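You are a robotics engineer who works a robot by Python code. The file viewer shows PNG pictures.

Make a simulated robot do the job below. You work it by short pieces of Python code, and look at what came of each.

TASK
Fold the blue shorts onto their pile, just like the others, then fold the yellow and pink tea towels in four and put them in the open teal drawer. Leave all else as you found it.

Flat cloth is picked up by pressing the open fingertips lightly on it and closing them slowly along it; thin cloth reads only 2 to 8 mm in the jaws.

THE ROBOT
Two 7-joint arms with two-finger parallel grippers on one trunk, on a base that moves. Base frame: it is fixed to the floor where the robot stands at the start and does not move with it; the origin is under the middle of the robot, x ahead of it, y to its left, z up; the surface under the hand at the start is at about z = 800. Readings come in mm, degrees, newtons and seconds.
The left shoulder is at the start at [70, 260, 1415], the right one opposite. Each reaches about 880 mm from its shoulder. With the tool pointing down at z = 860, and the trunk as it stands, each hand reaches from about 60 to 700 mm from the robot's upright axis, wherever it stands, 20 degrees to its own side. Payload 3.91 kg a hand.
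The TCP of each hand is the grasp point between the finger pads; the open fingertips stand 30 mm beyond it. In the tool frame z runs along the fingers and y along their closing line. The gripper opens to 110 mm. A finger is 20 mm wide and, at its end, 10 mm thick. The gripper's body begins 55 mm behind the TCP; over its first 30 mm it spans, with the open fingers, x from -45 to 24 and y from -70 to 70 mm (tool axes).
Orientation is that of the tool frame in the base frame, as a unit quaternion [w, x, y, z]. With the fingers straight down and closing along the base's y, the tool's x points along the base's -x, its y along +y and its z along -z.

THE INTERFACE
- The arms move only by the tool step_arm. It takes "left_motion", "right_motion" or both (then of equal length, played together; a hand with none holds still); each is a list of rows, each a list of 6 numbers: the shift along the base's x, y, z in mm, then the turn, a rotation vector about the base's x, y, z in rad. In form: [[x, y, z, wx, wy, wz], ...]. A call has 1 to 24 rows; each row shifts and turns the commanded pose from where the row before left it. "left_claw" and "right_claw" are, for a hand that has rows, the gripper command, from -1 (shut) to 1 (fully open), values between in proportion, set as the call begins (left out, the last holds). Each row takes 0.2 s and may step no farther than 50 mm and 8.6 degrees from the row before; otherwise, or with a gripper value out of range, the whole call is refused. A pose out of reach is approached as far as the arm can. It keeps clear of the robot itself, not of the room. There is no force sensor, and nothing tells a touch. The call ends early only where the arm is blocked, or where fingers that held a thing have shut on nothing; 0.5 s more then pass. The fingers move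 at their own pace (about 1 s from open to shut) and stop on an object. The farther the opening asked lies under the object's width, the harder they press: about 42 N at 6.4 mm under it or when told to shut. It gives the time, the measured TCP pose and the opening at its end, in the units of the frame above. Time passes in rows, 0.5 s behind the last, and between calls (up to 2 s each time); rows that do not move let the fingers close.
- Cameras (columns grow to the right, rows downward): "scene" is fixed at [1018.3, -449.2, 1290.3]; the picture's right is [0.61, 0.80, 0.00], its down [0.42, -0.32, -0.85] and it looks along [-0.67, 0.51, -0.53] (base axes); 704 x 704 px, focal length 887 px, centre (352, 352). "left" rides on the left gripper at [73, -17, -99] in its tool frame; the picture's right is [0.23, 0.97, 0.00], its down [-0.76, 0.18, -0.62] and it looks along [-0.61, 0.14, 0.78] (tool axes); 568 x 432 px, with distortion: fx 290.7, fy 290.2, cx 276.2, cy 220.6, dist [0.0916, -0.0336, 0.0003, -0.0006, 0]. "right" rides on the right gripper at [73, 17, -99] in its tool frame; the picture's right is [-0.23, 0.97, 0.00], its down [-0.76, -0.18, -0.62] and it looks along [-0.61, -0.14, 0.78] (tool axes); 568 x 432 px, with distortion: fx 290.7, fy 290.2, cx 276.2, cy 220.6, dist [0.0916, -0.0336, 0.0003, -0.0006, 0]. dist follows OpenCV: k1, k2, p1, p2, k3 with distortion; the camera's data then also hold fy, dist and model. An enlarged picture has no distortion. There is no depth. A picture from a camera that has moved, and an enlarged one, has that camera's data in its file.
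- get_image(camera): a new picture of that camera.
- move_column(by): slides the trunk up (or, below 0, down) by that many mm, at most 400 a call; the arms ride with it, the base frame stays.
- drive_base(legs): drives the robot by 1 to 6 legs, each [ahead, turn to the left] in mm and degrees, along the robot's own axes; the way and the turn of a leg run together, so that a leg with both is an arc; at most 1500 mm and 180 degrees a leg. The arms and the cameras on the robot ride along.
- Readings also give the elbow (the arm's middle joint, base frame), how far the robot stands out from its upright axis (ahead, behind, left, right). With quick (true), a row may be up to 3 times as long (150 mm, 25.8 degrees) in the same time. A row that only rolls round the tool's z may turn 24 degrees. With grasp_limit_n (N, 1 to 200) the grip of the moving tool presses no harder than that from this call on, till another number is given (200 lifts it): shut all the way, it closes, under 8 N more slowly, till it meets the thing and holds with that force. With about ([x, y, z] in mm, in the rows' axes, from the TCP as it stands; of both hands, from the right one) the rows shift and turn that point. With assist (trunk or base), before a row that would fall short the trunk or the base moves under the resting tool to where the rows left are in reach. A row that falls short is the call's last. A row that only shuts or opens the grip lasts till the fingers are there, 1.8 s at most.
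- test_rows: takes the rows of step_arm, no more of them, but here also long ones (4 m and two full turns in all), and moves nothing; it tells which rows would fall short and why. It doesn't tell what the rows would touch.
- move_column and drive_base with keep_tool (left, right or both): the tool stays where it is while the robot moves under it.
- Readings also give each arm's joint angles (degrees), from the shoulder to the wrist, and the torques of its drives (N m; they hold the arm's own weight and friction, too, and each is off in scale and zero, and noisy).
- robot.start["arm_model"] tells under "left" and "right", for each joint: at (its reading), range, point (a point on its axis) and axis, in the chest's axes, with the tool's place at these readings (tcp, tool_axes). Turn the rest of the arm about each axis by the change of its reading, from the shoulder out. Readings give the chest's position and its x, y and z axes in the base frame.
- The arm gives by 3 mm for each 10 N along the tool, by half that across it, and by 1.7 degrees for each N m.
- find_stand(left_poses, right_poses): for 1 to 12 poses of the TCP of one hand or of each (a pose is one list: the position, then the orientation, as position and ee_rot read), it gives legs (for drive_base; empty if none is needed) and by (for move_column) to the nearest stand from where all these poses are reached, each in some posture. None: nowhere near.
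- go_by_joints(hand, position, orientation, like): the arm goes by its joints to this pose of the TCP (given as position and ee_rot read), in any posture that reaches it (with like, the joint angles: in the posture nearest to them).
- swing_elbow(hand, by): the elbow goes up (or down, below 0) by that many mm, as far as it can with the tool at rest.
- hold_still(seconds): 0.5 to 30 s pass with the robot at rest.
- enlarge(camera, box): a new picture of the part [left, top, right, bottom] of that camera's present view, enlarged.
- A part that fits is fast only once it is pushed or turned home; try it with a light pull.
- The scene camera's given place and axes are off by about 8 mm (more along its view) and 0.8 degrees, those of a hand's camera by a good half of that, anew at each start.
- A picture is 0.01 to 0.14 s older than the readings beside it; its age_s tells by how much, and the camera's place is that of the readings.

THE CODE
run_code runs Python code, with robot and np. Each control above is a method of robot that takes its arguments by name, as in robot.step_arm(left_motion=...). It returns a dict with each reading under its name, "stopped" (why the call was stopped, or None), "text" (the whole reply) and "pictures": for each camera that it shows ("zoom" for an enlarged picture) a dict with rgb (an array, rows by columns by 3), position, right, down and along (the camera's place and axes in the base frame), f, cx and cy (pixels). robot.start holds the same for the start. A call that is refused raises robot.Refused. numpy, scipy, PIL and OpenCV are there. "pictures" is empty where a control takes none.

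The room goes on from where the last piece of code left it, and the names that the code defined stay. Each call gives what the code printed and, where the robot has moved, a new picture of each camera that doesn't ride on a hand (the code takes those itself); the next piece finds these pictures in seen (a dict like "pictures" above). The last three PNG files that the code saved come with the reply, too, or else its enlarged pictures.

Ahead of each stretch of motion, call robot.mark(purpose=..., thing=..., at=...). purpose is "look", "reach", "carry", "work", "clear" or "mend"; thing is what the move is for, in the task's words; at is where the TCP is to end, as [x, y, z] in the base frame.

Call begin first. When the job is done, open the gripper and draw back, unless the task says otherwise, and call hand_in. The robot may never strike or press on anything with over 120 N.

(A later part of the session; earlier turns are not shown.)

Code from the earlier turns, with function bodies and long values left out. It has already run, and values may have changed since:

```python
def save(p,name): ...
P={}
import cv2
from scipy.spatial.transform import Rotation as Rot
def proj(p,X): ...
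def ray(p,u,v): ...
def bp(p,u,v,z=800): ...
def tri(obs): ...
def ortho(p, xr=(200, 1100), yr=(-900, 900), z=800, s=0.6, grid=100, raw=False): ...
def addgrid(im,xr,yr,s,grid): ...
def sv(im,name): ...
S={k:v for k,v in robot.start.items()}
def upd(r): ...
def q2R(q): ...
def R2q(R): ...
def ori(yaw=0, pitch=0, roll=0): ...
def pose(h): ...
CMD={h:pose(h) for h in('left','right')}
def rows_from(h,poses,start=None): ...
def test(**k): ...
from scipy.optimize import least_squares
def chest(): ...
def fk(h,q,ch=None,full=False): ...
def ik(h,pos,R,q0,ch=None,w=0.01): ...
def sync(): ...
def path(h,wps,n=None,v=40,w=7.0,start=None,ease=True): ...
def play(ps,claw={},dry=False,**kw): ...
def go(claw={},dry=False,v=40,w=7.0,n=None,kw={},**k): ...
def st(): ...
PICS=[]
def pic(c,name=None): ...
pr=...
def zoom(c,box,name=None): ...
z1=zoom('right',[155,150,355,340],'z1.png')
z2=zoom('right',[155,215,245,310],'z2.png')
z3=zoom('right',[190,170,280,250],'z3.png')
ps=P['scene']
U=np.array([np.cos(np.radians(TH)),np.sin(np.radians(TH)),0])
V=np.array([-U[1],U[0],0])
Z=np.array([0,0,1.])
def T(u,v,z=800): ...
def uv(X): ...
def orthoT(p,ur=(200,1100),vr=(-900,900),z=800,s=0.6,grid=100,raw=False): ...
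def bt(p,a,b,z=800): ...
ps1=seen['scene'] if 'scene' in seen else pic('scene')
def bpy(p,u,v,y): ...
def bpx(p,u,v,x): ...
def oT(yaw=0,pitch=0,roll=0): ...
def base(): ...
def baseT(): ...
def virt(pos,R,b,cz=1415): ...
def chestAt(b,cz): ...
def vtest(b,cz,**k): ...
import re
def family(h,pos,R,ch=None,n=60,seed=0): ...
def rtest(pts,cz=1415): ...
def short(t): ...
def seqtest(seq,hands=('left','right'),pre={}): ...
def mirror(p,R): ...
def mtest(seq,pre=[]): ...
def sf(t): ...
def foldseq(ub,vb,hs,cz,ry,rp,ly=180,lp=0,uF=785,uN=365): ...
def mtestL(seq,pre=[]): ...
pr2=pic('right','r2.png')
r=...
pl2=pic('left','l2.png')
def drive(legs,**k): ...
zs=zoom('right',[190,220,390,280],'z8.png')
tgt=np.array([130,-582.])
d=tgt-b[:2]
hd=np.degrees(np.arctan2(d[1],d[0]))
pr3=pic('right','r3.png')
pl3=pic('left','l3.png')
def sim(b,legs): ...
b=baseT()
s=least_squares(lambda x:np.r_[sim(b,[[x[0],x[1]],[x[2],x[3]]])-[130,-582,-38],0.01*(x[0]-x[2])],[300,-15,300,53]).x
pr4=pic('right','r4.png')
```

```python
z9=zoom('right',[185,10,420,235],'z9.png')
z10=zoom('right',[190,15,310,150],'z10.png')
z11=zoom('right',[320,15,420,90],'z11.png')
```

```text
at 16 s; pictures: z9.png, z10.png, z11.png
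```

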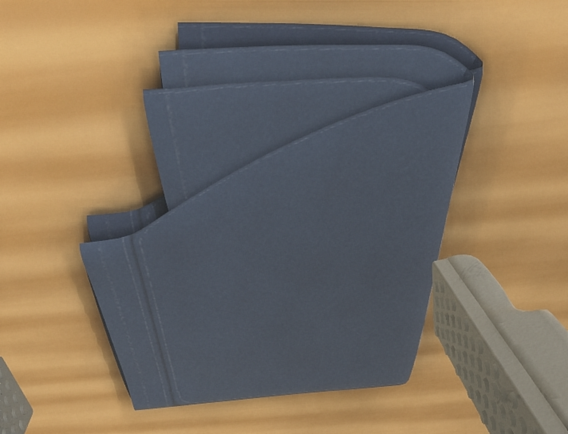

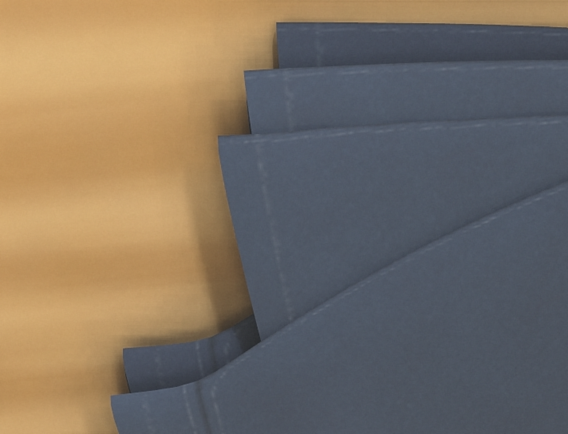

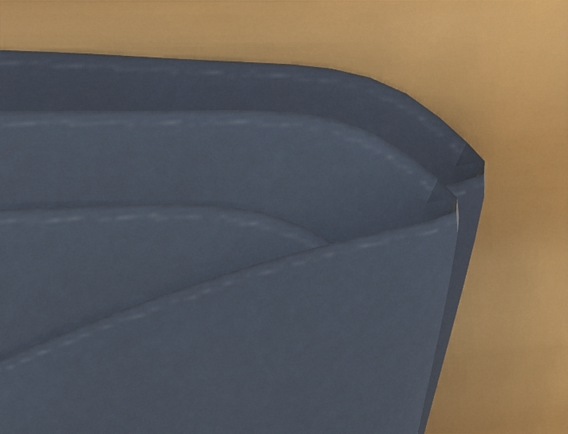

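```python
for n,a,b in [('waist top near',(z2,252,370),(z10,111,395)),('waist low near',(z2,244,324),(z10,123,349)),('leg inner',(z2,127,196),(z10,218,136)),('fold near top',(z3,258,136),(z11,457,212)),('fold near low',(z3,285,88),(z11,483,174)),('fold far top',(z1,484,274),(z9,407,383))]:
    X,e=tri([a,b]); print(n,np.round(uv(X),1),e)
print('waist far top',bt(z9,136,409,835))
print('leg outer',bt(z10,244,71,822),'low leg',bt(z10,277,22,812))
for n,o in dict(crotch=[(P['right'],535,154),(pr2,331,162),(pl3,146,204)],RHi=[(pr2,357,29),(pl3,254,161)],LHi=[(pr2,412,40),(pl3,267,198)],WL=[(P['left'],303,230),(zs,508,252)],notchR=[(P['right'],258,275),(pr,493,51),(pr2,143,134)]).items():
    X,e=tri(o); print(n,np.round(uv(X),1),e)
print(bt(pl2,355,178,805),bt(ps,380,278,805),bt(pl2,135,105,800),bt(ps,652,302,800))
```

```text
waist top near [  471.6 -1231.1   829.4] [array([1.5, 2.4]), array([-0.1, -3.2])]
waist low near [  459.8 -1224.6   813. ] [array([2.2, 3.3]), array([-0.2, -4.7])]
leg inner [  373.8 -1164.6   827. ] [array([2.9, 3.2]), array([-0.3, -5.9])]
fold near top [ 387.5 -967.8  826.5] [array([6.6, 7.7]), array([  3.6, -16.9])]
fold near low [ 387.7 -957.7  810.8] [array([5.2, 6. ]), array([  2.9, -13.2])]
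fold far top [ 657.1 -970.   829.7] [array([1.6, 3. ]), array([ 0.2, -3. ])]
waist far top [  657.4 -1230.4   835. ]
leg outer [  358.  -1152.5   822. ] low leg [  347.8 -1139.7   812. ]
crotch [ 522.8 -316.2  808.6] [array([2.9, 2. ]), array([ 1.1, -2.5]), array([-1.8, -0.6])]
RHi [ 325.9 -367.9  860.2] [array([-0.2, -3.4]), array([-1.6,  1.5])]
LHi [ 326.3 -308.6  858.7] [array([-0.2, -4.3]), array([-1.9,  2. ])]
WL [ 830.7 -111.3  799.6] [array([-1. ,  2.7]), array([ 2.6, -3.5])]
notchR [ 513.6 -607.4  811. ] [array([2.8, 3.4]), array([-1.2, -0.3]), array([-0.5, -3. ])]
[339.3   5.  805. ] [325.1  25.9 805. ] [631.3 122.6 800. ] [616.8 140.9 800. ]
at 16 s; pictures: none, as the robot has not moved
```

```python
robot.mark(purpose='reach',thing='blue shorts',at=list(T(365,0,900)))
drive([[0,58-baseT()[2]]])
r=upd(robot.move_column(by=-150)); sync(); st()
print(uv(S['left_position']),uv(S['right_position']))
pl5=pic('left','l5.png'); pr5=pic('right','r5.png')
```

```text
base [ 131.4 -590.9   57.3]
left [268.   23.5 941.2] open 109.9 q [  92.   24. -107.  103.  -74.   -1.  -52.] elbow [45.0, -7.0, 1273.0] err [0. 0. 0.]
right [726.4 -83.1 961. ] open 109.9 q [  94.   51. -106.  117.  -66.   -8.  109.] elbow [932.0, -274.0, 1276.0] err [0. 0. 0.]
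t 23.6 base [343.6, -498.3, 79.4] chest [343.5, -499.1, 1266.8]
[257.21395361 -78.84942657 941.2       ] [ 642.0455126  -349.77153936  961.        ]
at 24 s; pictures: scene, l5.png, r5.png
```

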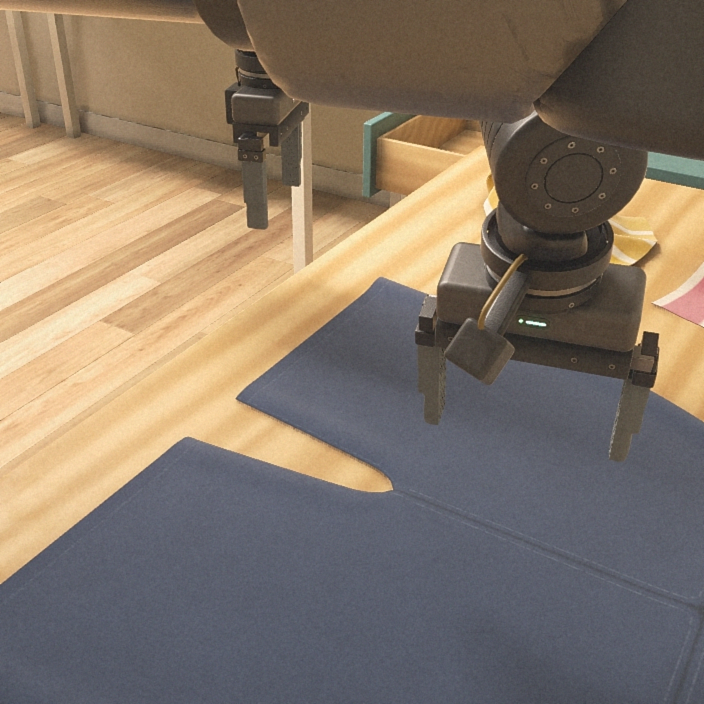

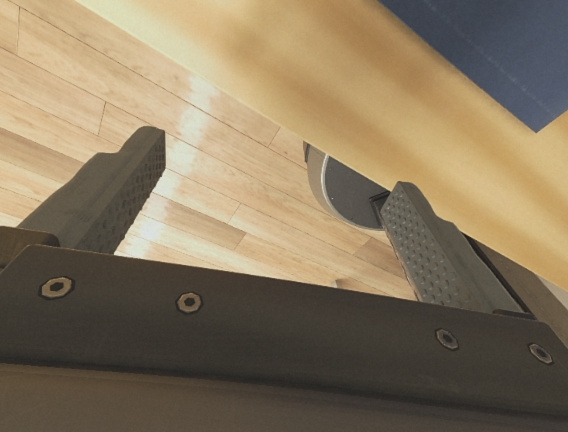

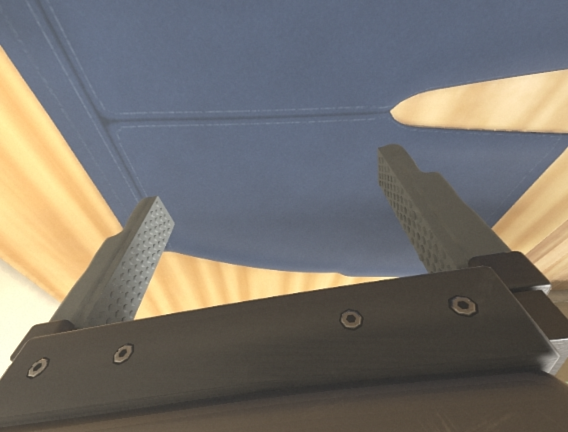

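```python
def cl(mm): return float(np.clip(mm/55-1,-1,1))
def tiltT(R,toward,deg):
    """lean the fingers toward the table direction 'toward' (deg from u)"""
    a=np.cos(np.radians(toward))*U+np.sin(np.radians(toward))*V
    return Rot.from_rotvec(np.cross(a,Z)*np.radians(deg))*R
Lo=oT(180-8); Ro=tiltT(oT(179.9),0,22)
print(Ro.apply([0,0,1])@U)
wl=[(T(362,-14,885),Lo)]; wr=[(T(785,-128,890),Ro)]
r=go(left=wl,right=wr,dry=True)
if 'short' not in r['text']:
    robot.mark(purpose='reach',thing='blue shorts',at=list(T(362,-14,885)))
    go(left=wl,right=wr,claw={'left':cl(58),'right':cl(58)}); st()
    pl6=pic('left','l6.png'); pr6=pic('right','r6.png')
```

```text
0.374606593415912
TEST 12 right hand would fall short: row 12 (row 12: joint 3 at its end (1 is at the shoulder); short by 11.0 mm and 3.0 degrees; another posture of the arm reaches the last pose; with assist the robot looks for a place from which the rows are in reach)
at 24 s; pictures: scene
```

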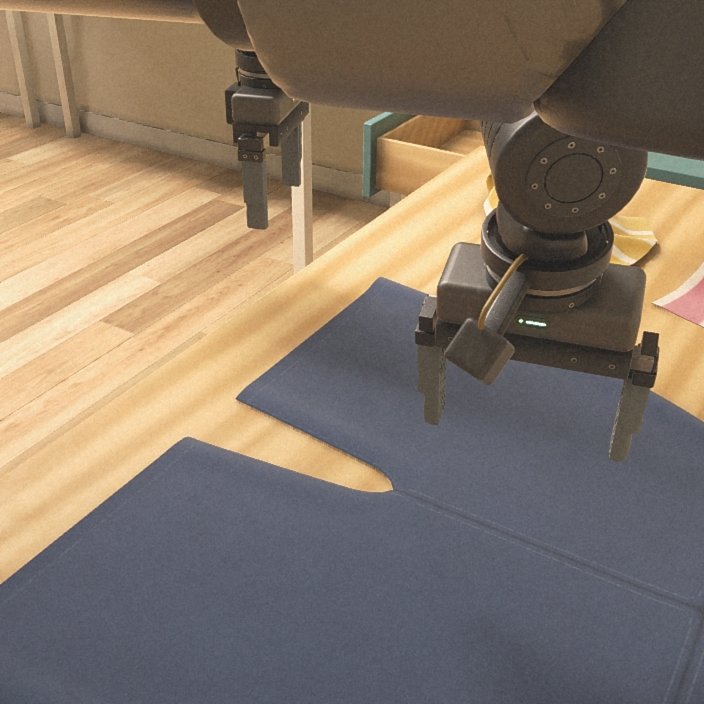

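```python
for pos in (T(790,-128,890),T(797,-128,831)):
    for q,e in family('right',pos,Ro,n=30)[::2]: print(np.round(q),np.round(uv(e)))
    print()
for q,e in family('right',T(797,-490,840),Ro,ch=chestAt((131,-591,8),1267),n=30)[::2]: print(np.round(q),np.round(uv(e)))
```

```text
[ 75.   3. -47.   2. -45. -54. -66.] [ 583. -357. 1192.]
[ 70.   7. -39.  17. -46. -65. -66.] [ 606. -381. 1160.]
[ 66.   8. -32.  24. -42. -71. -71.] [ 610. -393. 1140.]
[ 60.   8. -24.  34. -28. -80. -86.] [ 604. -407. 1104.]
[ 58.   7. -22.  37. -19. -83. -95.] [ 598. -410. 1092.]
[  56.    3.  -20.   37.   18.  -83. -130.] [ 571. -398. 1080.]
[ 80.  -5. 123.  16.  46.  40. 114.] [ 584. -358. 1187.]
[ 81.  -6. 123.  20.  44.  39. 112.] [ 576. -352. 1193.]
[ 85.  -9. 134.  33.  31.  39.  97.] [ 556. -337. 1212.]
[ 88.  -9. 147.  38.  16.  40.  82.] [ 552. -334. 1226.]
[ 88.  -9. 147.  38.  16.  40.  82.] [ 552. -334. 1226.]
[ 88.  -9. 147.  38.  16.  40.  82.] [ 552. -334. 1226.]

[  64.    1.  -22.   10.   -0.  -63. -111.] [ 573. -374. 1124.]
[  64.    1.  -22.   10.   -0.  -63. -111.] [ 573. -374. 1124.]
[  64.    1.  -22.   10.   -0.  -63. -111.] [ 573. -374. 1124.]
[  64.    1.  -22.   10.   -0.  -63. -111.] [ 573. -374. 1124.]
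[  64.    1.  -22.   10.   -0.  -63. -112.] [ 573. -374. 1124.]
[  64.    1.  -22.   10.   -0.  -63. -112.] [ 573. -374. 1124.]
[  64.    1.  -22.   10.    0.  -63. -112.] [ 573. -374. 1124.]

[  84.  -21. -147.   40.  -42.   12.   -3.] [ 555. -643. 1203.]
[  80.  -18. -130.   34.  -52.    2.  -18.] [ 555. -651. 1184.]
[ 71. -14. -87.  27. -59. -30. -51.] [ 556. -672. 1149.]
[ 61. -10. -58.  34. -52. -56. -74.] [ 551. -701. 1106.]
[ 52. -10. -42.  43. -36. -71. -98.] [ 528. -711. 1060.]
[  49.  -11.  -38.   46.  -27.  -74. -108.] [ 517. -710. 1046.]
[  44.  -14.  -34.   49.    4.  -78. -140.] [ 490. -692. 1026.]
at 24 s; pictures: none, as the robot has not moved
```

```python
def wdist(h,pos,R,b,cz):
    c,C=chestAt(b,cz); sh=c+C@np.array([70,260 if h=='left' else -260,0]); return np.linalg.norm(pos-R.apply([0,0,190])-sh)
for b in [(131,-591,57.3),(131,-591,63),(147,-566,57.3),(147,-566,62)]:
  for cz in (1267,1220):
    print(b,cz,[round(wdist('right',T(797,-128,831),tiltT(oT(179.9),0,t),b,cz)) for t in (15,22,30,38)],'L',round(wdist('left',T(362,-14,830),Lo,b,cz)))
for h in (30,20,8,0):
    print(h,[[round(wdist('right',T(797,v,z),tiltT(oT(179.9),0,30),(131,-591,h),cz)) for v,z in((-250,930),(-330,945),(-400,910),(-470,845))] for cz in(1267,1220)])
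```

```text
(131, -591, 57.3) 1267 [700, 692, 685, 681] L 611
(131, -591, 57.3) 1220 [684, 675, 668, 663] L 594
(131, -591, 63) 1267 [676, 668, 661, 658] L 636
(131, -591, 63) 1220 [660, 651, 643, 639] L 619
(147, -566, 57.3) 1267 [672, 664, 658, 654] L 585
(147, -566, 57.3) 1220 [656, 647, 640, 635] L 567
(147, -566, 62) 1267 [653, 645, 638, 635] L 605
(147, -566, 62) 1220 [636, 627, 620, 615] L 587
30 [[676, 611, 572, 555], [665, 600, 558, 535]]
20 [[720, 656, 616, 597], [710, 646, 603, 578]]
8 [[770, 707, 668, 647], [761, 698, 656, 630]]
0 [[801, 740, 701, 680], [792, 731, 690, 664]]
at 24 s; pictures: none, as the robot has not moved
```

```python
robot.mark(purpose='reach',thing='blue shorts',at=list(T(362,-14,885)))
drive([[30,4.7]])
Ro=tiltT(oT(179.9),0,24)
wl=[(T(362,-14,885),Lo)]; wr=[(T(785,-128,885),Ro)]
r=go(left=wl,right=wr,dry=True)
def fseq(bs,cz=1267):
    def at(s):
        return (T(362+3*s,-14-590*s,835+min(1,3.5*s,3.5*(1-s))*150),Lo),(T(797,-128-350*s,835+min(1,3*s,3*(1-s))*110),Ro)
    L0,R0=at(0)
    return [(bs[0],cz,wl[0],wr[0])]+[(bs[i],cz)+at(s) for i,s in [(0,0),(0,.3),(0,.55),(1,.55),(1,.7),(1,.85),(2,.85),(2,1)]]
b=baseT(); b1=sim(b,[[-25,-32]]); b2=sim(b1,[[0,-22]]); print(b1,b2)
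print(seqtest(fseq([b,b1,b2])))
```

```text
base [ 147.1 -564.7   62. ]
TEST 12 every row is in reach
[ 129.95837434 -582.450673     30.        ] [ 129.95837434 -582.450673      8.        ]
every row is in reach
at 25 s; pictures: scene
```

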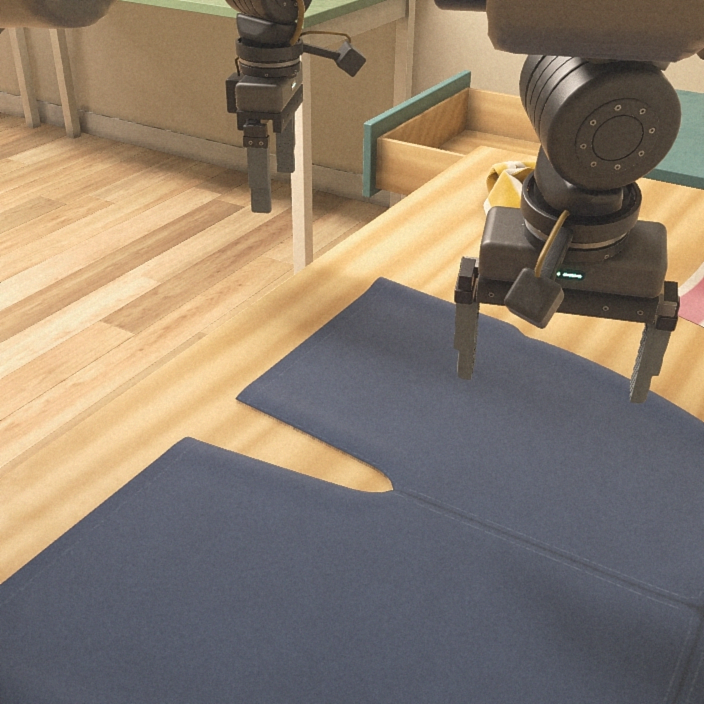

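```python
robot.mark(purpose='reach',thing='blue shorts',at=list(T(362,-14,885)))
go(left=wl,right=wr,claw={'left':cl(58),'right':cl(58)}); st()
pl6=pic('left','l6.png'); pr6=pic('right','r6.png')
a=orthoT(pl6,(250,450),(-120,80),z=804,s=2.5,grid=20); b_=orthoT(pr6,(680,880),(-230,-30),z=806,s=2.5,grid=20)
sv(np.hstack([a,b_]),'o1.png')
```

```text
left [340.  124.  883.9] open 58.5 q [  89.    0. -119.   65.  -63.   11.  -93.] elbow [159.0, 1.0, 1247.0] err [-0.8  1.1 -1.1]
right [774.8 176.9 884.7] open 57.7 q [  87.   16. -124.   49.  -65.   -4.   10.] elbow [731.0, -67.0, 1228.0] err [-0.8  0.8 -0.3]
t 28.0 base [348.4, -468.3, 84.0] chest [348.0, -468.7, 1266.3]
at 28 s; pictures: scene, l6.png, r6.png, o1.png
```

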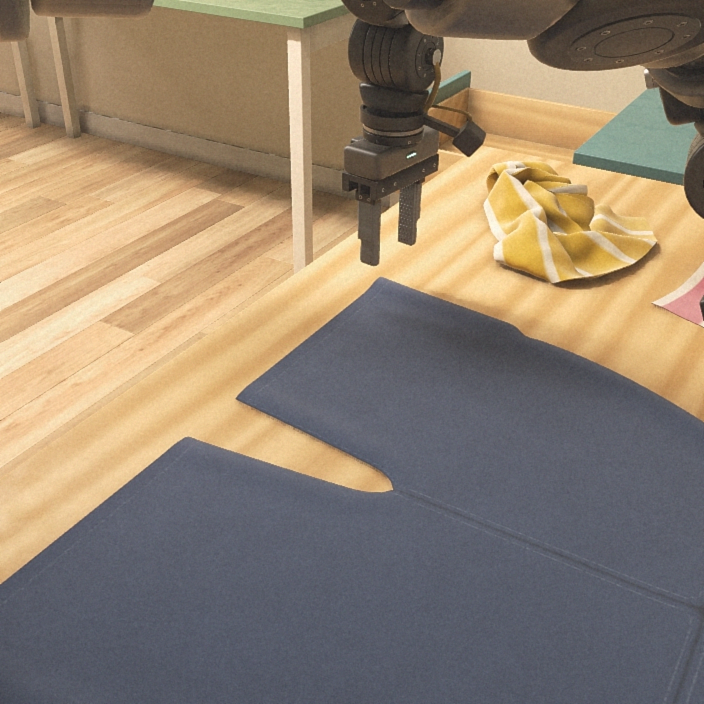

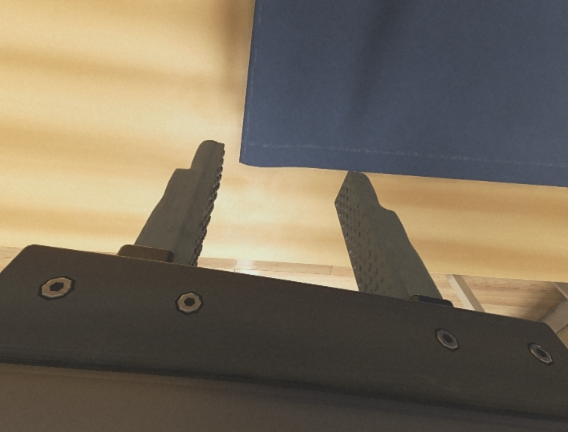

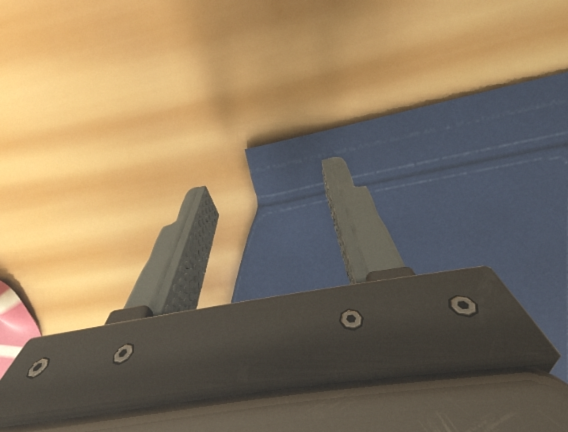

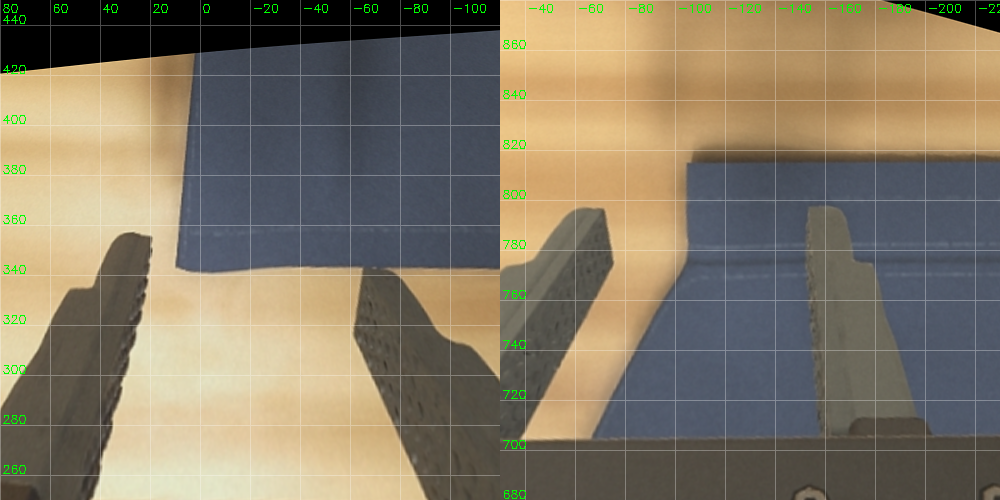

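```python
def tip_overlay(h,p,scale=1):
    pos,R=pose(h); o=S[h+'_opening']/2; im=p['rgb'].copy(); out=[]
    for sx in (10,-10):
        for sy in (-1,1):
            q=proj(p,pos+R.apply([sx,sy*o,30])); out.append(np.round(q,1)); cv2.circle(im,tuple(int(round(a)) for a in q),2,(255,0,0),-1)
    print(h,out); return im
zl=zoom('left',[180,115,390,225]); zr=zoom('right',[165,125,375,235])
sv(tip_overlay('left',zl),'a.png'); sv(tip_overlay('right',zr),'b.png')
```

```text
left [array([105.1, 155.1]), array([423.7, 223.4]), array([ 93.4, 251.9]), array([388.2, 309.9])]
right [array([131.4, 194.6]), array([447. , 127.5]), array([167.3, 281.6]), array([459.2, 224.7])]
at 28 s; pictures: a.png, b.png
```

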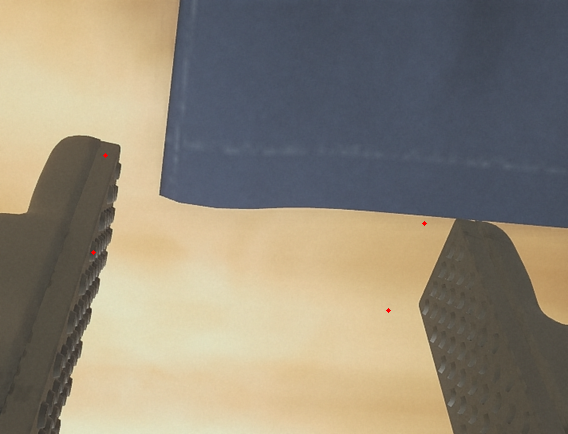

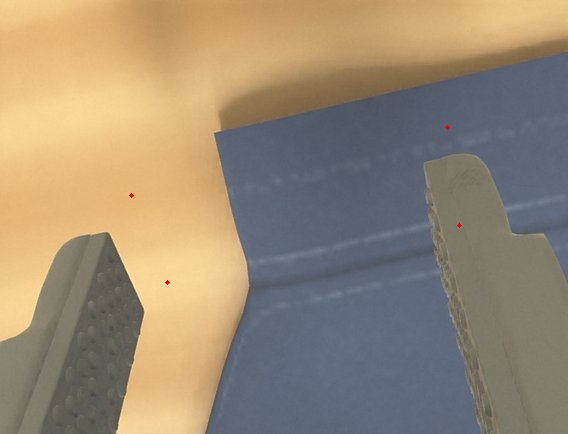

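```python
ps6=seen['scene']
CAM0={'left':(np.array([73,-17,-99.]),),'right':(np.array([73,17,-99.]),)}
views=[('left',P['left']),('left',pl2),('left',pl3),('left',pl5),('left',pl6),('right',P['right']),('right',pr),('right',pr2),('right',pr4),('right',pr5),('right',pr6),('right',pr3),('scene',ps1)]
feats={'LHo':(341,9,805),'LHi':(341,-279,805),'RHi':(342,-347,805),'RHo':(340,-633,805),'cr':(523,-314,805),'WL':(820,-108,808),'WR':(828,-508,808),'Wc':(782,-310,805),'nL':(520,-25,808),'nR':(515,-607,808),'pink':(631,122,802),'pA':(471,-1231,830),'pB':(374,-1165,827),'pC':(657,-970,830),'WLb':(778,-108,808)}
tiles=[];idx=[]
for n,f in feats.items():
    row=[]
    for i,(c,p) in enumerate(views):
        q=proj(p,T(*f)); H,W=p['rgb'].shape[:2]
        if not(np.isfinite(q).all() and 3<q[0]<W-3 and 3<q[1]<(H-3 if c=='scene' else 300)): continue
        im=orthoT(p,(f[0]-35,f[0]+35),(f[1]-35,f[1]+35),z=f[2],s=2,raw=True)[:140,:140].copy()
        cv2.putText(im,f'{n} {i}',(2,10),0,0.4,(0,255,0),1); row.append(im); idx.append((n,i))
    tiles+=row
while len(tiles)%9: tiles.append(np.zeros((140,140,3),np.uint8))
sv(np.vstack([np.hstack(tiles[i:i+9]) for i in range(0,len(tiles),9)]),'m.png')
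```

```text
at 28 s; pictures: m.png
```

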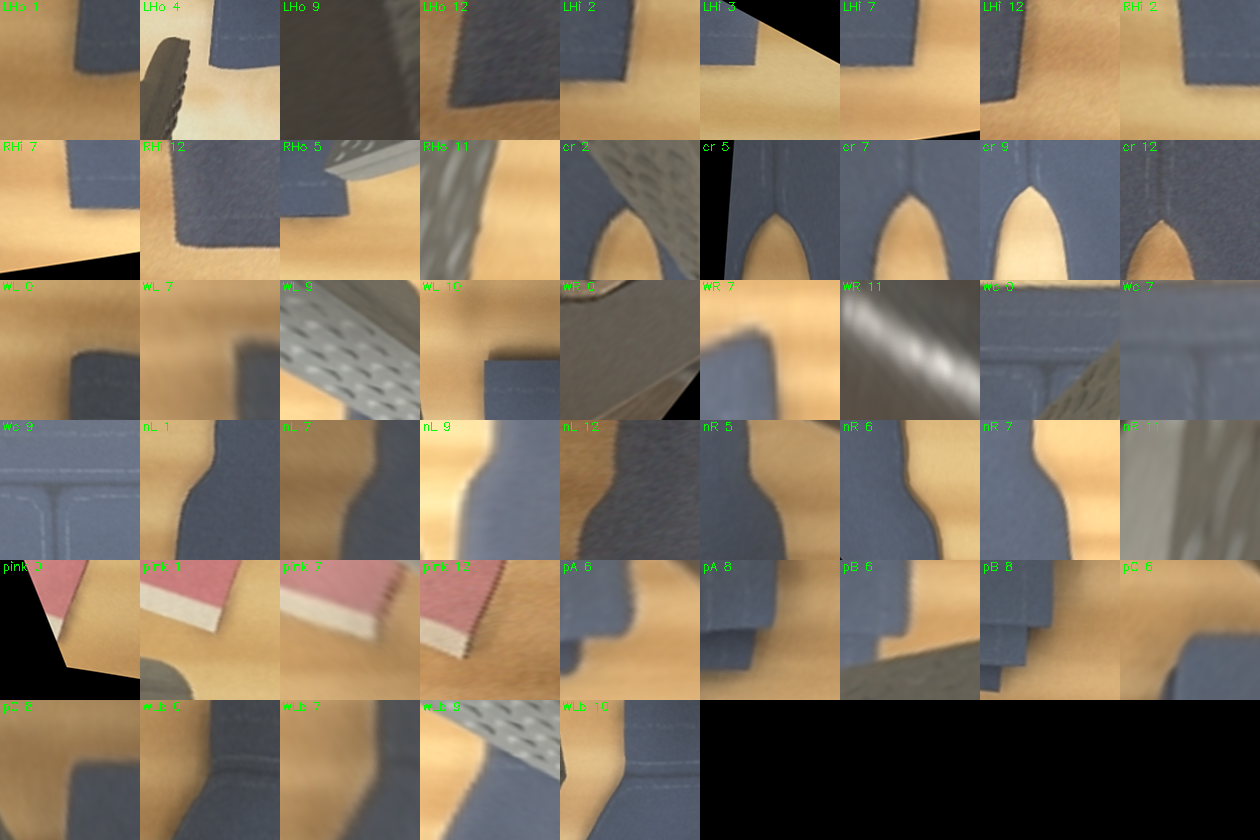

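```python
def crop(p,c,half=30,s=6):
    M=np.float32([[s,0,-s*(c[0]-half)],[0,s,-s*(c[1]-half)]])
    return cv2.warpAffine(p['rgb'],M,(2*half*s,2*half*s),flags=cv2.INTER_CUBIC)
def tipbox(pos,R,o,sy):
    return np.array([pos+R.apply([a,sy*(o/2+b),30]) for a,b in((10,0),(10,10),(-10,10),(-10,0))])
st0=robot.start
TIPS=[(P['scene'],tipbox(np.array(st0['left_position']),q2R(st0['left_ee_rot']),109.9,s)) for s in(-1,1)]+[(P['scene'],tipbox(np.array(st0['right_position']),q2R(st0['right_ee_rot']),109.9,1))]+[(ps6,tipbox(*pose('left'),S['left_opening'],s)) for s in(-1,1)]
tl=[];TC=[]
for p,B in TIPS:
    q=proj(p,B); c=np.round(q.mean(0)); TC.append(c); im=crop(p,c,25,5)
    cv2.polylines(im,[np.int32((q-c+25)*5)],True,(255,0,0),1); tl.append(im)
sv(np.hstack(tl),'m.png'); print(TC)
```

```text
[array([583., 268.]), array([676., 229.]), array([152., 398.]), array([411., 250.]), array([374., 271.])]
at 28 s; pictures: m.png
```

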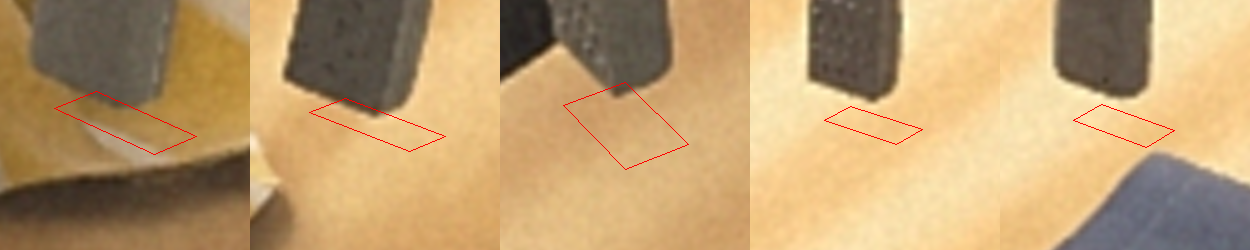

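```python
man={'LHo':{1:(74,70),4:(209,65),12:(449,107)},'LHi':{2:(626,81),3:(755,65),7:(913,66),12:(1017,98)},'RHi':{2:(1184,85),7:(71,208),12:(177,244)},
'cr':{2:(628,209),5:(776,213),7:(911,195),9:(1030,186),12:(1161,219)},'Wc':{0:(1046,363),7:(1196,355),9:(54,484)},'nL':{1:(214,463),7:(375,466),9:(493,455),12:(614,480)},
'nR':{5:(750,475),6:(903,478),7:(1033,457)},'pink':{1:(215,632),7:(376,640),12:(466,659)},'pA':{6:(632,636),8:(774,629)},'pB':{6:(909,635),8:(1052,627)},'WLb':{0:(210,770),7:(377,770),10:(625,770)}}
OBS=[]
for n,d in man.items():
    f=feats[n]
    for i,(a,b) in d.items():
        X=T(f[0]+35-(b%140)/2,f[1]+35-(a%140)/2,f[2]); OBS.append((n,views[i][0],views[i][1],proj(views[i][1],X)))
names=list(man)
def corr(p,x):
    A=np.stack([p['right'],p['down'],p['along']],1); B=A@Rot.from_rotvec(np.radians(x[3:])).as_matrix()
    q=dict(p); q['position']=p['position']+A@x[:3]; q['right'],q['down'],q['along']=B.T; return q
FT=[]
def ft(c,p,pos,R,o,lst,w):
    for sx,sy,px in lst: FT.append((c,p,np.array(pos),R,o,sx,sy,np.array(px,float),w))
ft('left',zl,*pose('left'),S['left_opening'],[(10,-1,(120,144)),(10,1,(457,219)),(-10,1,(419,305))],0.5)
ft('right',zr,*pose('right'),S['right_opening'],[(10,-1,(107,233)),(-10,-1,(143,312)),(10,1,(424,162))],0.5)
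ft('left',P['left'],st0['left_position'],q2R(st0['left_ee_rot']),109.9,[(10,-1,(165,129)),(-10,-1,(165,171)),(10,1,(399,182)),(-10,1,(381,214))],0.7)
ft('right',P['right'],st0['right_position'],q2R(st0['right_ee_rot']),109.9,[(10,-1,(157,196)),(-10,-1,(174,224)),(10,1,(378,149)),(-10,1,(379,184))],0.7)
SC=[]
for k,pred,obs in [(1,(309,112),(283,78)),(1,(409,151),(378,116)),(3,(824,121),(808,78)),(3,(896,144),(873,102)),(2,(626,169),(615,97))]:
    p,B=TIPS[k]; q=(proj(p,B)-TC[k]+25)*5+[250*k,0]; j=np.argmin(np.linalg.norm(q-pred,axis=1))
    SC.append((p,B[j],(np.array(obs)-[250*k,0])/5-25+TC[k]))
CI={'left':0,'right':6,'scene':12}
def res(x):
    r=[]; Xs=x[19:].reshape(-1,3)
    for n,c,p,q in OBS: r+=list((proj(corr(p,x[CI[c]:CI[c]+6]),Xs[names.index(n)])-q)*0.7)
    for c,p,pos,R,o,sx,sy,px,w in FT: r+=list(w*(proj(corr(p,x[CI[c]:CI[c]+6]),pos+R.apply([sx,sy*(o/2+x[18]),30]))-px))
    for p,X,q in SC: r+=list(0.7*(proj(corr(p,x[12:18]),X)-q))
    r+=list(x[0:3]/4)+list(x[3:6]/0.5)+list(x[6:9]/4)+list(x[9:12]/0.5)+list(x[12:15]/9)+list(x[15:18]/0.8)
    return np.array(r)
x0=np.r_[np.zeros(19),np.array([T(*feats[n]) for n in names]).ravel()]
sol=least_squares(res,x0,loss='soft_l1'); x=sol.x
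print(np.round(x[:19],2)); print('rms',np.sqrt(np.mean(sol.fun**2)),np.round(np.abs(sol.fun).max(),1))
for n,X in zip(names,x[19:].reshape(-1,3)): print(n,np.round(uv(X),1))
CORR={c:x[i:i+6].copy() for c,i in CI.items()}
```

```text
[-4.66 -0.49  5.04 -0.3   0.34 -0.03  4.03 -6.33 -3.79 -0.28  0.18  0.53
 -3.96  4.84 -5.2  -0.36  0.55 -0.52  1.07]
rms 0.6037271289253152 2.1
LHo [340.5  12.2 804.2]
LHi [ 338.9 -271.9  800.8]
RHi [ 337.6 -340.5  802.3]
cr [ 527.2 -306.8  800.4]
Wc [ 778.2 -309.2  803.8]
nL [532.9 -21.6 802.7]
nR [ 527.3 -594.1  802.1]
pink [627.6 123.1 801.5]
pA [  467.3 -1226.3   827.7]
pB [  371.4 -1158.9   823.7]
WLb [ 782.1 -110.8  804.6]
at 28 s; pictures: none, as the robot has not moved
```

```python
def pic(c,name=None):
    p=corr(robot.get_image(camera=c)['pictures'][c],CORR[c]); PICS.append(p)
    if name: save(p,name)
    return p
def zoom(c,box,name=None):
    p0=robot.get_image(camera=c)['pictures'][c]; p=robot.enlarge(camera=c,box=[int(round(a)) for a in box])['pictures']['zoom']
    p1=corr(p0,CORR[c]); A0=np.stack([p0['right'],p0['down'],p0['along']],1); A1=np.stack([p1['right'],p1['down'],p1['along']],1); M=A1@A0.T
    p=dict(p); p['position']=p['position']+p1['position']-p0['position']
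    for k in('right','down','along'): p[k]=M@p[k]
    PICS.append(p)
    if name: save(p,name)
    return p
def tq(h): return np.array(S[h+'_joint torques'])
def force(h,t0):
    q=np.array(S[h+'_joint angles'],float); p0,R0=fk(h,q); J=np.zeros((6,7))
    for i in range(7):
        d=q.copy(); d[i]+=0.1; p,R=fk(h,d); J[:3,i]=(p-p0)/1000/np.radians(0.1); J[3:,i]=(R*R0.inv()).as_rotvec()/np.radians(0.1)
    return np.round(np.linalg.lstsq(J[:3].T,-(tq(h)-t0),rcond=None)[0],1)
NL=np.array([362,-10.]); FR=np.array([795,-130.])
robot.mark(purpose='reach',thing='blue shorts',at=list(T(*NL,829)))
go(left=[(T(*NL,838),Lo)],right=[(T(*FR,840),Ro)],v=20)
t0={h:tq(h) for h in CMD}
for h in CMD: print(h,np.round(uv(pose(h)[0]-CMD[h][0]),1),tq(h))
go(left=[(T(*NL,829.5),Lo)],right=[(T(*FR,830.5),Ro)],n=2)
for h in CMD: print(h,np.round(uv(pose(h)[0]-CMD[h][0]),1),tq(h),force(h,t0[h]))
zl=zoom('left',[160,60,420,260],'a.png'); zr=zoom('right',[140,70,400,270],'b.png'); zs=zoom('scene',[330,230,450,330],'c.png')
```

```text
left [-1.2  1.1 -0.7] [24.52 -1.21  5.72 -1.92 -0.04  0.15  0.13]
right [-1.3  1.2 -0.5] [23.8   1.23  2.5  -1.29 -0.33 -0.62  0.07]
left [-0.8  1.   2.9] [20.69 -1.68  4.11 -1.69 -0.13  0.25  0.05] [-0.5 -0.2  7.7]
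right [-0.8  0.6  3.1] [19.32  1.13  1.91 -0.93 -0.3  -0.15  0.17] [-0.8 -1.   7.8]
at 30 s; pictures: scene, a.png, b.png, c.png
```

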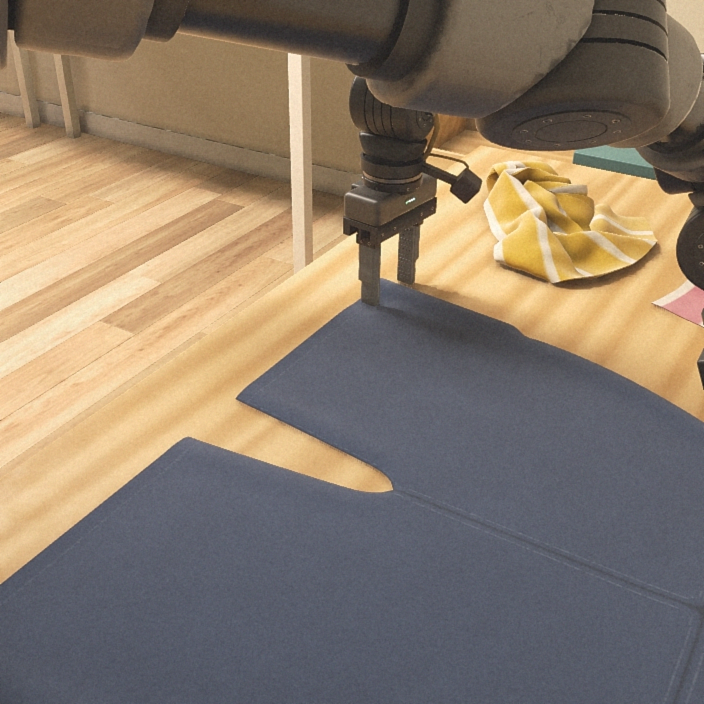

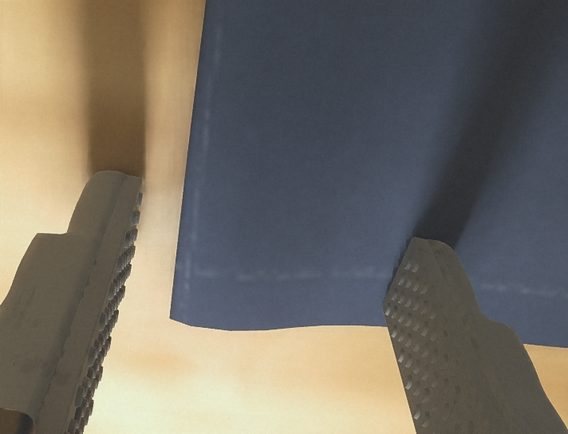

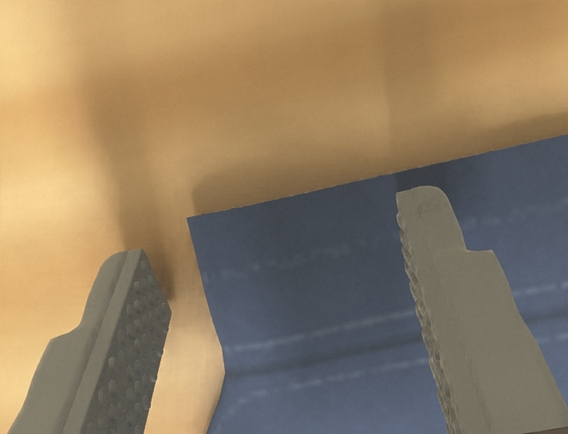

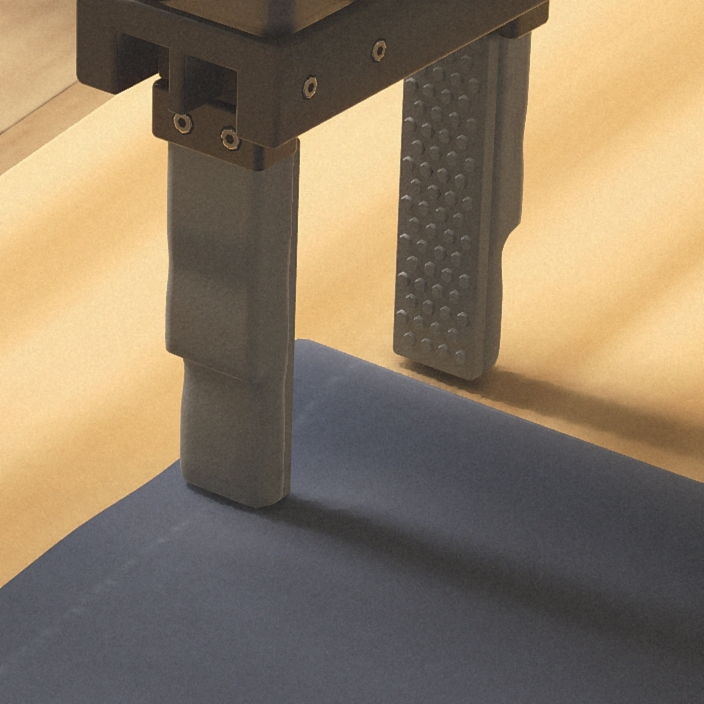

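```python
robot.mark(purpose='work',thing='blue shorts',at=list(T(NL[0],NL[1]-24,830)))
for o in (44,30,16):
    d=(58-o)/2*0.9
    go(left=[(T(NL[0],NL[1]-d,830.3),Lo)],right=[(T(FR[0],FR[1]-d,831.3),Ro)],n=1,claw={'left':cl(o),'right':cl(o)})
    print(S['left_opening'],S['right_opening'],[np.round(uv(pose(h)[0]-CMD[h][0]),1) for h in CMD])
zl=zoom('left',[160,60,420,260],'a.png'); zr=zoom('right',[140,70,400,270],'b.png'); zs=zoom('scene',[320,230,440,330],'c.png')
```

```text
43.7 44.0 [array([-0. ,  0.8,  2.2]), array([-1.1,  0.9,  2.3])]
30.3 30.0 [array([-0.4,  0.8,  2.2]), array([-0.9,  1.1,  2.6])]
14.1 14.1 [array([-0.2,  0. ,  2.3]), array([-1.2, -0. ,  2.5])]
at 34 s; pictures: scene, a.png, b.png, c.png
```

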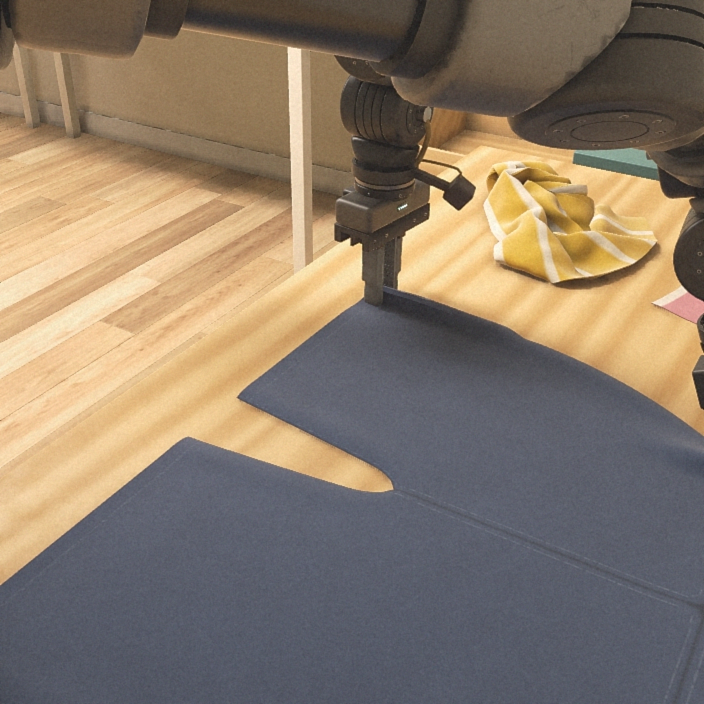

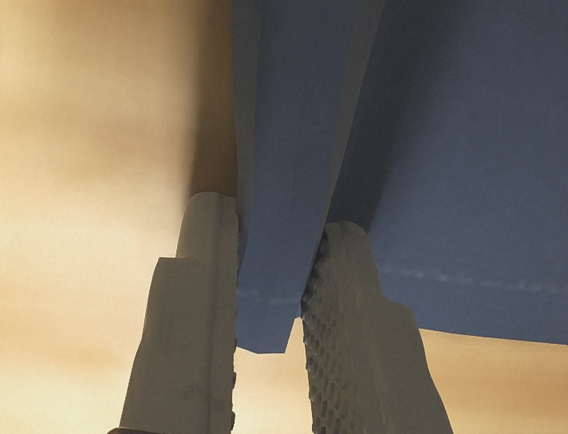

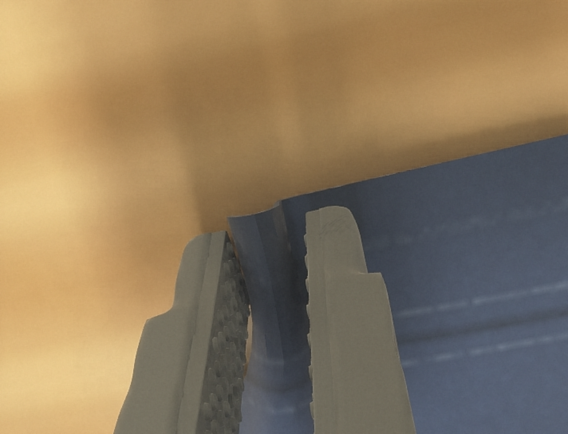

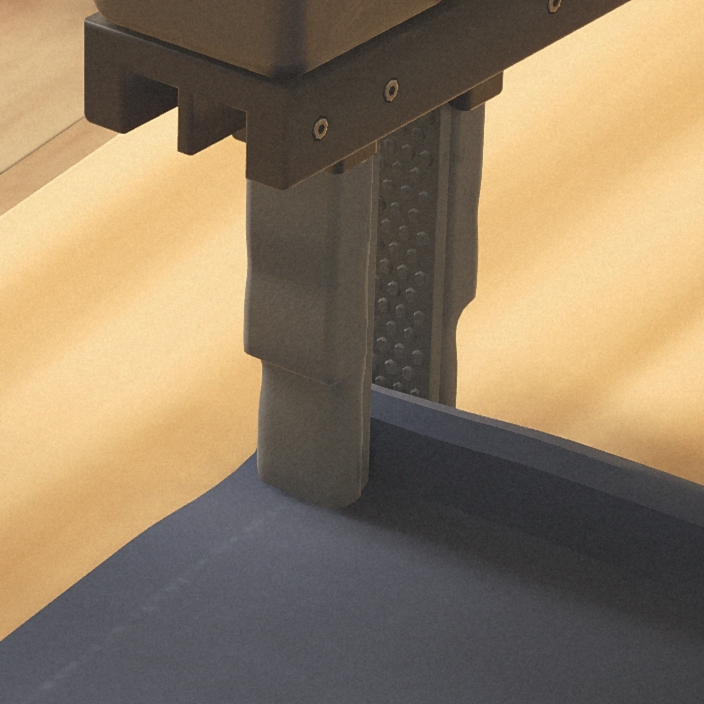

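```python
go(left=[(T(NL[0],NL[1]-24,831),Lo)],right=[(T(FR[0],FR[1]-24,832),Ro)],n=2,claw={'left':-1,'right':-1})
print(S['left_opening'],S['right_opening'])
VC=-307.5
def tipp(tip,R): return (tip-R.apply([0,0,30]),R)
tL0=uv(CMD['left'][0]+Lo.apply([0,0,30])); tR0=uv(CMD['right'][0]+Ro.apply([0,0,30])); print(tL0,tR0)
def arc1(th,tl=15,tr=25,k=0.75):
    t=np.radians(th); s=(1-np.cos(t))/2; out=[]
    for t0_,R0,tt,yw in((tL0,Lo,tl,16),(tR0,Ro,tr,0)):
        Rr=t0_[1]-VC
        tip=T(t0_[0],VC+Rr*np.cos(t)+8*s,t0_[2]+k*Rr*np.sin(t)+12*s)
        out.append(tipp(tip,tiltT(Rot.from_euler('z',yw*s,degrees=True)*R0,90,tt*s)))
    return tuple(out)
b=baseT()
for thm,hd,tl in [(100,10,15),(95,12,15),(105,10,15),(100,14,10),(100,6,20)]:
    bs=[sim(b,[[-28*f,(hd-b[2])*f]]) for f in(0,.5,1)]
    sq=[(bs[0],1266)+arc1(t,tl) for t in(20,45,70,thm)]+[(bs[1],1266)+arc1(thm,tl)]+[(bs[2],1266)+arc1(t,tl) for t in(thm,120,140,160,180)]
    print(thm,hd,tl,seqtest(sq))
```

```text
3.7 7.0
[362. -34. 801.] [ 807.20209929 -154.          804.59363627]
100 10 15 left X: row 4, 6, 7, 8, 9, 10 (row 4: joint 2, 5 at its end; short by 7.0 mm and 0.0 degrees; the last pose is in reach with the trunk moved by 100.0 mm
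95 12 15 left X: row 6, 7, 8, 9, 10 (row 6: joint 4 at its end; short by 78.0 mm and 14.0 degrees; the last pose is in reach with the trunk moved by 100.0 mm
105 10 15 left X: row 4, 5, 6, 7, 8, 9, 10 (row 4: joint 2, 5 at its end; short by 31.0 mm and 1.0 degrees; the last pose is in reach with the trunk moved by 100.0 mm
100 14 10 left X: row 6, 7, 8, 9, 10 (row 6: joint 4 at its end; short by 61.0 mm and 11.0 degrees; the last pose is in reach with the trunk moved by 100.0 mm
100 6 20 left X: row 4, 5, 6, 7, 8, 9, 10 (row 4: joint 2, 5 at its end; short by 20.0 mm and 1.0 degrees; the last pose is in reach with the trunk moved by 150.0 mm | right X: row 6 (row 6: joint 2 at its end; short by 37.0 mm and 3.0 degrees; the last pose is in reach with the trunk moved by -250.0 mm
at 35 s; pictures: scene
```

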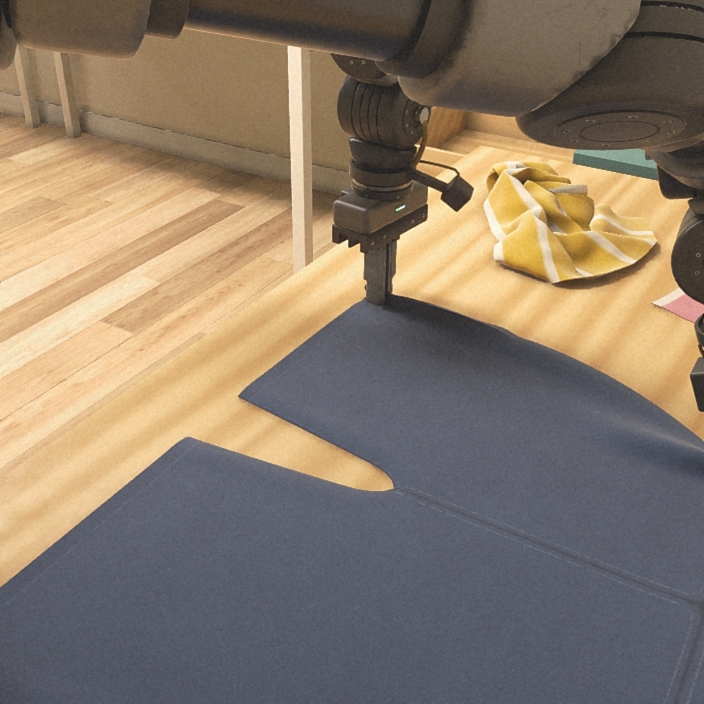

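```python
def arc1(th,tl=15,tr=25,k=0.72):
    t=np.radians(th); s=(1-np.cos(t))/2; out=[]
    for t0_,R0,tt,yw,pw in((tL0,Lo,tl,16,3),(tR0,Ro,tr,0,1)):
        Rr=t0_[1]-VC
        tip=T(t0_[0],VC+Rr*np.cos(t)+8*s,t0_[2]+k*Rr*np.sin(t)+12*s)
        out.append(tipp(tip,tiltT(Rot.from_euler('z',yw*s,degrees=True)*R0,90,tt*s**pw)))
    return tuple(out)
for t1,h1,t2,h2,tl in [(90,32,125,4,20),(95,28,130,4,20),(95,28,135,0,25),(90,25,130,2,15),(95,22,140,0,20)]:
    b1=sim(b,[[-28,h1-b[2]]]); b2=sim(b1,[[0,h2-h1]])
    sq=[(b,1266)+arc1(t,tl) for t in(20,45,70,t1)]+[(b1,1266)+arc1(t,tl) for t in(t1,(t1+t2)/2,t2)]+[(b2,1266)+arc1(t,tl) for t in(t2,150,165,180)]
    print(t1,h1,t2,h2,tl,seqtest(sq))
```

```text
90 32 125 4 20 left X: row 8, 9, 10, 11 (row 8: joint 4 at its end; short by 27.0 mm and 6.0 degrees; the last pose is in reach with the trunk moved by 150.0 mm
95 28 130 4 20 left X: row 9, 10, 11 (row 9: the arm would meet the robot's body; short by 51.0 mm and 4.0 degrees; the last pose is in reach with the trunk moved by 150.0 mm
95 28 135 0 25 left X: row 7, 8, 10, 11 (row 7: joint 2, 5 at its end; short by 30.0 mm and 2.0 degrees; the last pose is in reach with the trunk moved by 150.0 mm
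90 25 130 2 15 left X: row 8 (row 8: joint 4 at its end; short by 19.0 mm and 4.0 degrees; another posture of the arm reaches the last pose
95 22 140 0 20 left X: row 5, 6, 7, 8, 9, 10, 11 (row 5: joint 4 at its end; short by 18.0 mm and 3.0 degrees; the last pose is in reach with the trunk moved by 150.0 mm
at 35 s; pictures: scene
```

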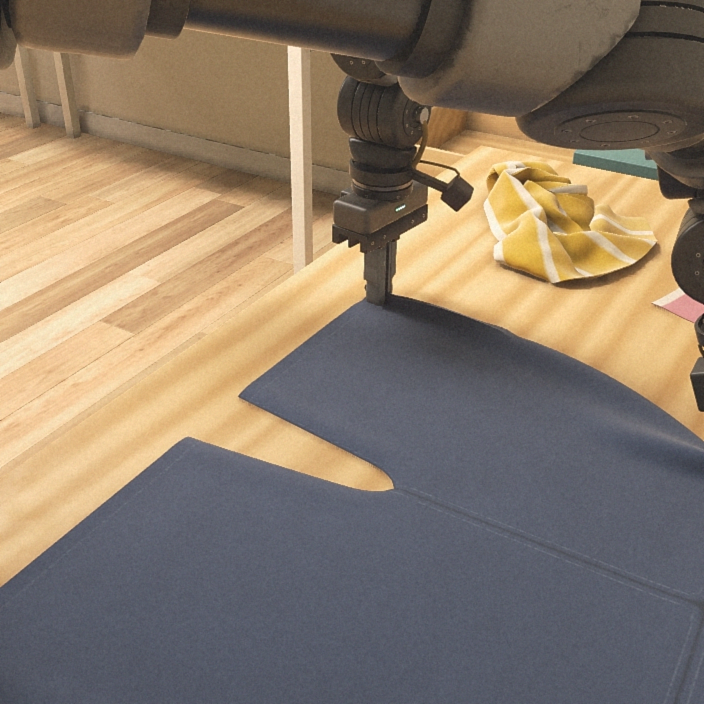

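```python
def arc1(th,tl=15,tr=25,k=0.72,lp=0):
    t=np.radians(th); s=(1-np.cos(t))/2; out=[]
    for t0_,R0,tt,yw,pw,pp in((tL0,Lo,tl,16,3,lp),(tR0,Ro,tr,0,1,0)):
        Rr=t0_[1]-VC
        tip=T(t0_[0],VC+Rr*np.cos(t)+8*s,t0_[2]+k*Rr*np.sin(t)+12*s)
        out.append(tipp(tip,tiltT(tiltT(Rot.from_euler('z',yw*s,degrees=True)*R0,180,pp*min(1,2*s)),90,tt*s**pw)))
    return tuple(out)
for rev in (45,70):
 for lp in (0,15):
  for t1,h1,t2,h2,tl in [(90,30,130,8,20),(90,25,130,10,15),(100,15,130,15,15),(100,18,130,18,15)]:
    b1=sim(b,[[-rev,h1-b[2]]]); b2=sim(b1,[[0,h2-h1]]); bm=sim(b,[[-rev/2,(h1-b[2])/2]])
    A=lambda t:arc1(t,tl,lp=lp)
    sq=[(b,1266)+A(t) for t in(20,45,70,t1)]+[(bm,1266)+A(t1)]+[(b1,1266)+A(t) for t in(t1,(t1+t2)/2,t2)]+[(b2,1266)+A(t) for t in(t2,150,165,180)]
    print(rev,lp,t1,h1,t2,h2,tl,re.sub(r'; (the last|another)[^|]*','',seqtest(sq)))
```

```text
45 0 90 30 130 8 20 left X: row 11, 12 (row 11: joint 2, 5 at its end; short by 38.0 mm and 2.0 degrees
45 0 90 25 130 10 15 left X: row 11, 12 (row 11: joint 2, 5 at its end; short by 18.0 mm and 1.0 degrees
45 0 100 15 130 15 15 left X: row 6, 7, 8, 9, 10, 11, 12 (row 6: joint 4 at its end; short by 49.0 mm and 9.0 degrees
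45 0 100 18 130 18 15 left X: row 6, 7, 8, 9, 10, 11, 12 (row 6: joint 4 at its end; short by 26.0 mm and 5.0 degrees
45 15 90 30 130 8 20 every row is in reach
45 15 90 25 130 10 15 every row is in reach
45 15 100 15 130 15 15 left X: row 4, 12 (row 4: joint 2, 5 at its end; short by 25.0 mm and 2.0 degrees
45 15 100 18 130 18 15 left X: row 4, 11, 12 (row 4: joint 2, 5 at its end; short by 25.0 mm and 2.0 degrees
70 0 90 30 130 8 20 left X: row 11, 12 (row 11: joint 2, 5 at its end; short by 5.0 mm and 0.0 degrees
70 0 90 25 130 10 15 every row is in reach
70 0 100 15 130 15 15 left X: row 6, 10, 11, 12 (row 6: joint 3, 4 at its end; short by 16.0 mm and 3.0 degrees
70 0 100 18 130 18 15 left X: row 11, 12 (row 11: joint 2, 5 at its end; short by 37.0 mm and 2.0 degrees
70 15 90 30 130 8 20 every row is in reach
70 15 90 25 130 10 15 every row is in reach
70 15 100 15 130 15 15 left X: row 4 (row 4: joint 2, 5 at its end; short by 25.0 mm and 2.0 degrees
70 15 100 18 130 18 15 left X: row 4, 12 (row 4: joint 2, 5 at its end; short by 25.0 mm and 2.0 degrees
at 35 s; pictures: scene
```

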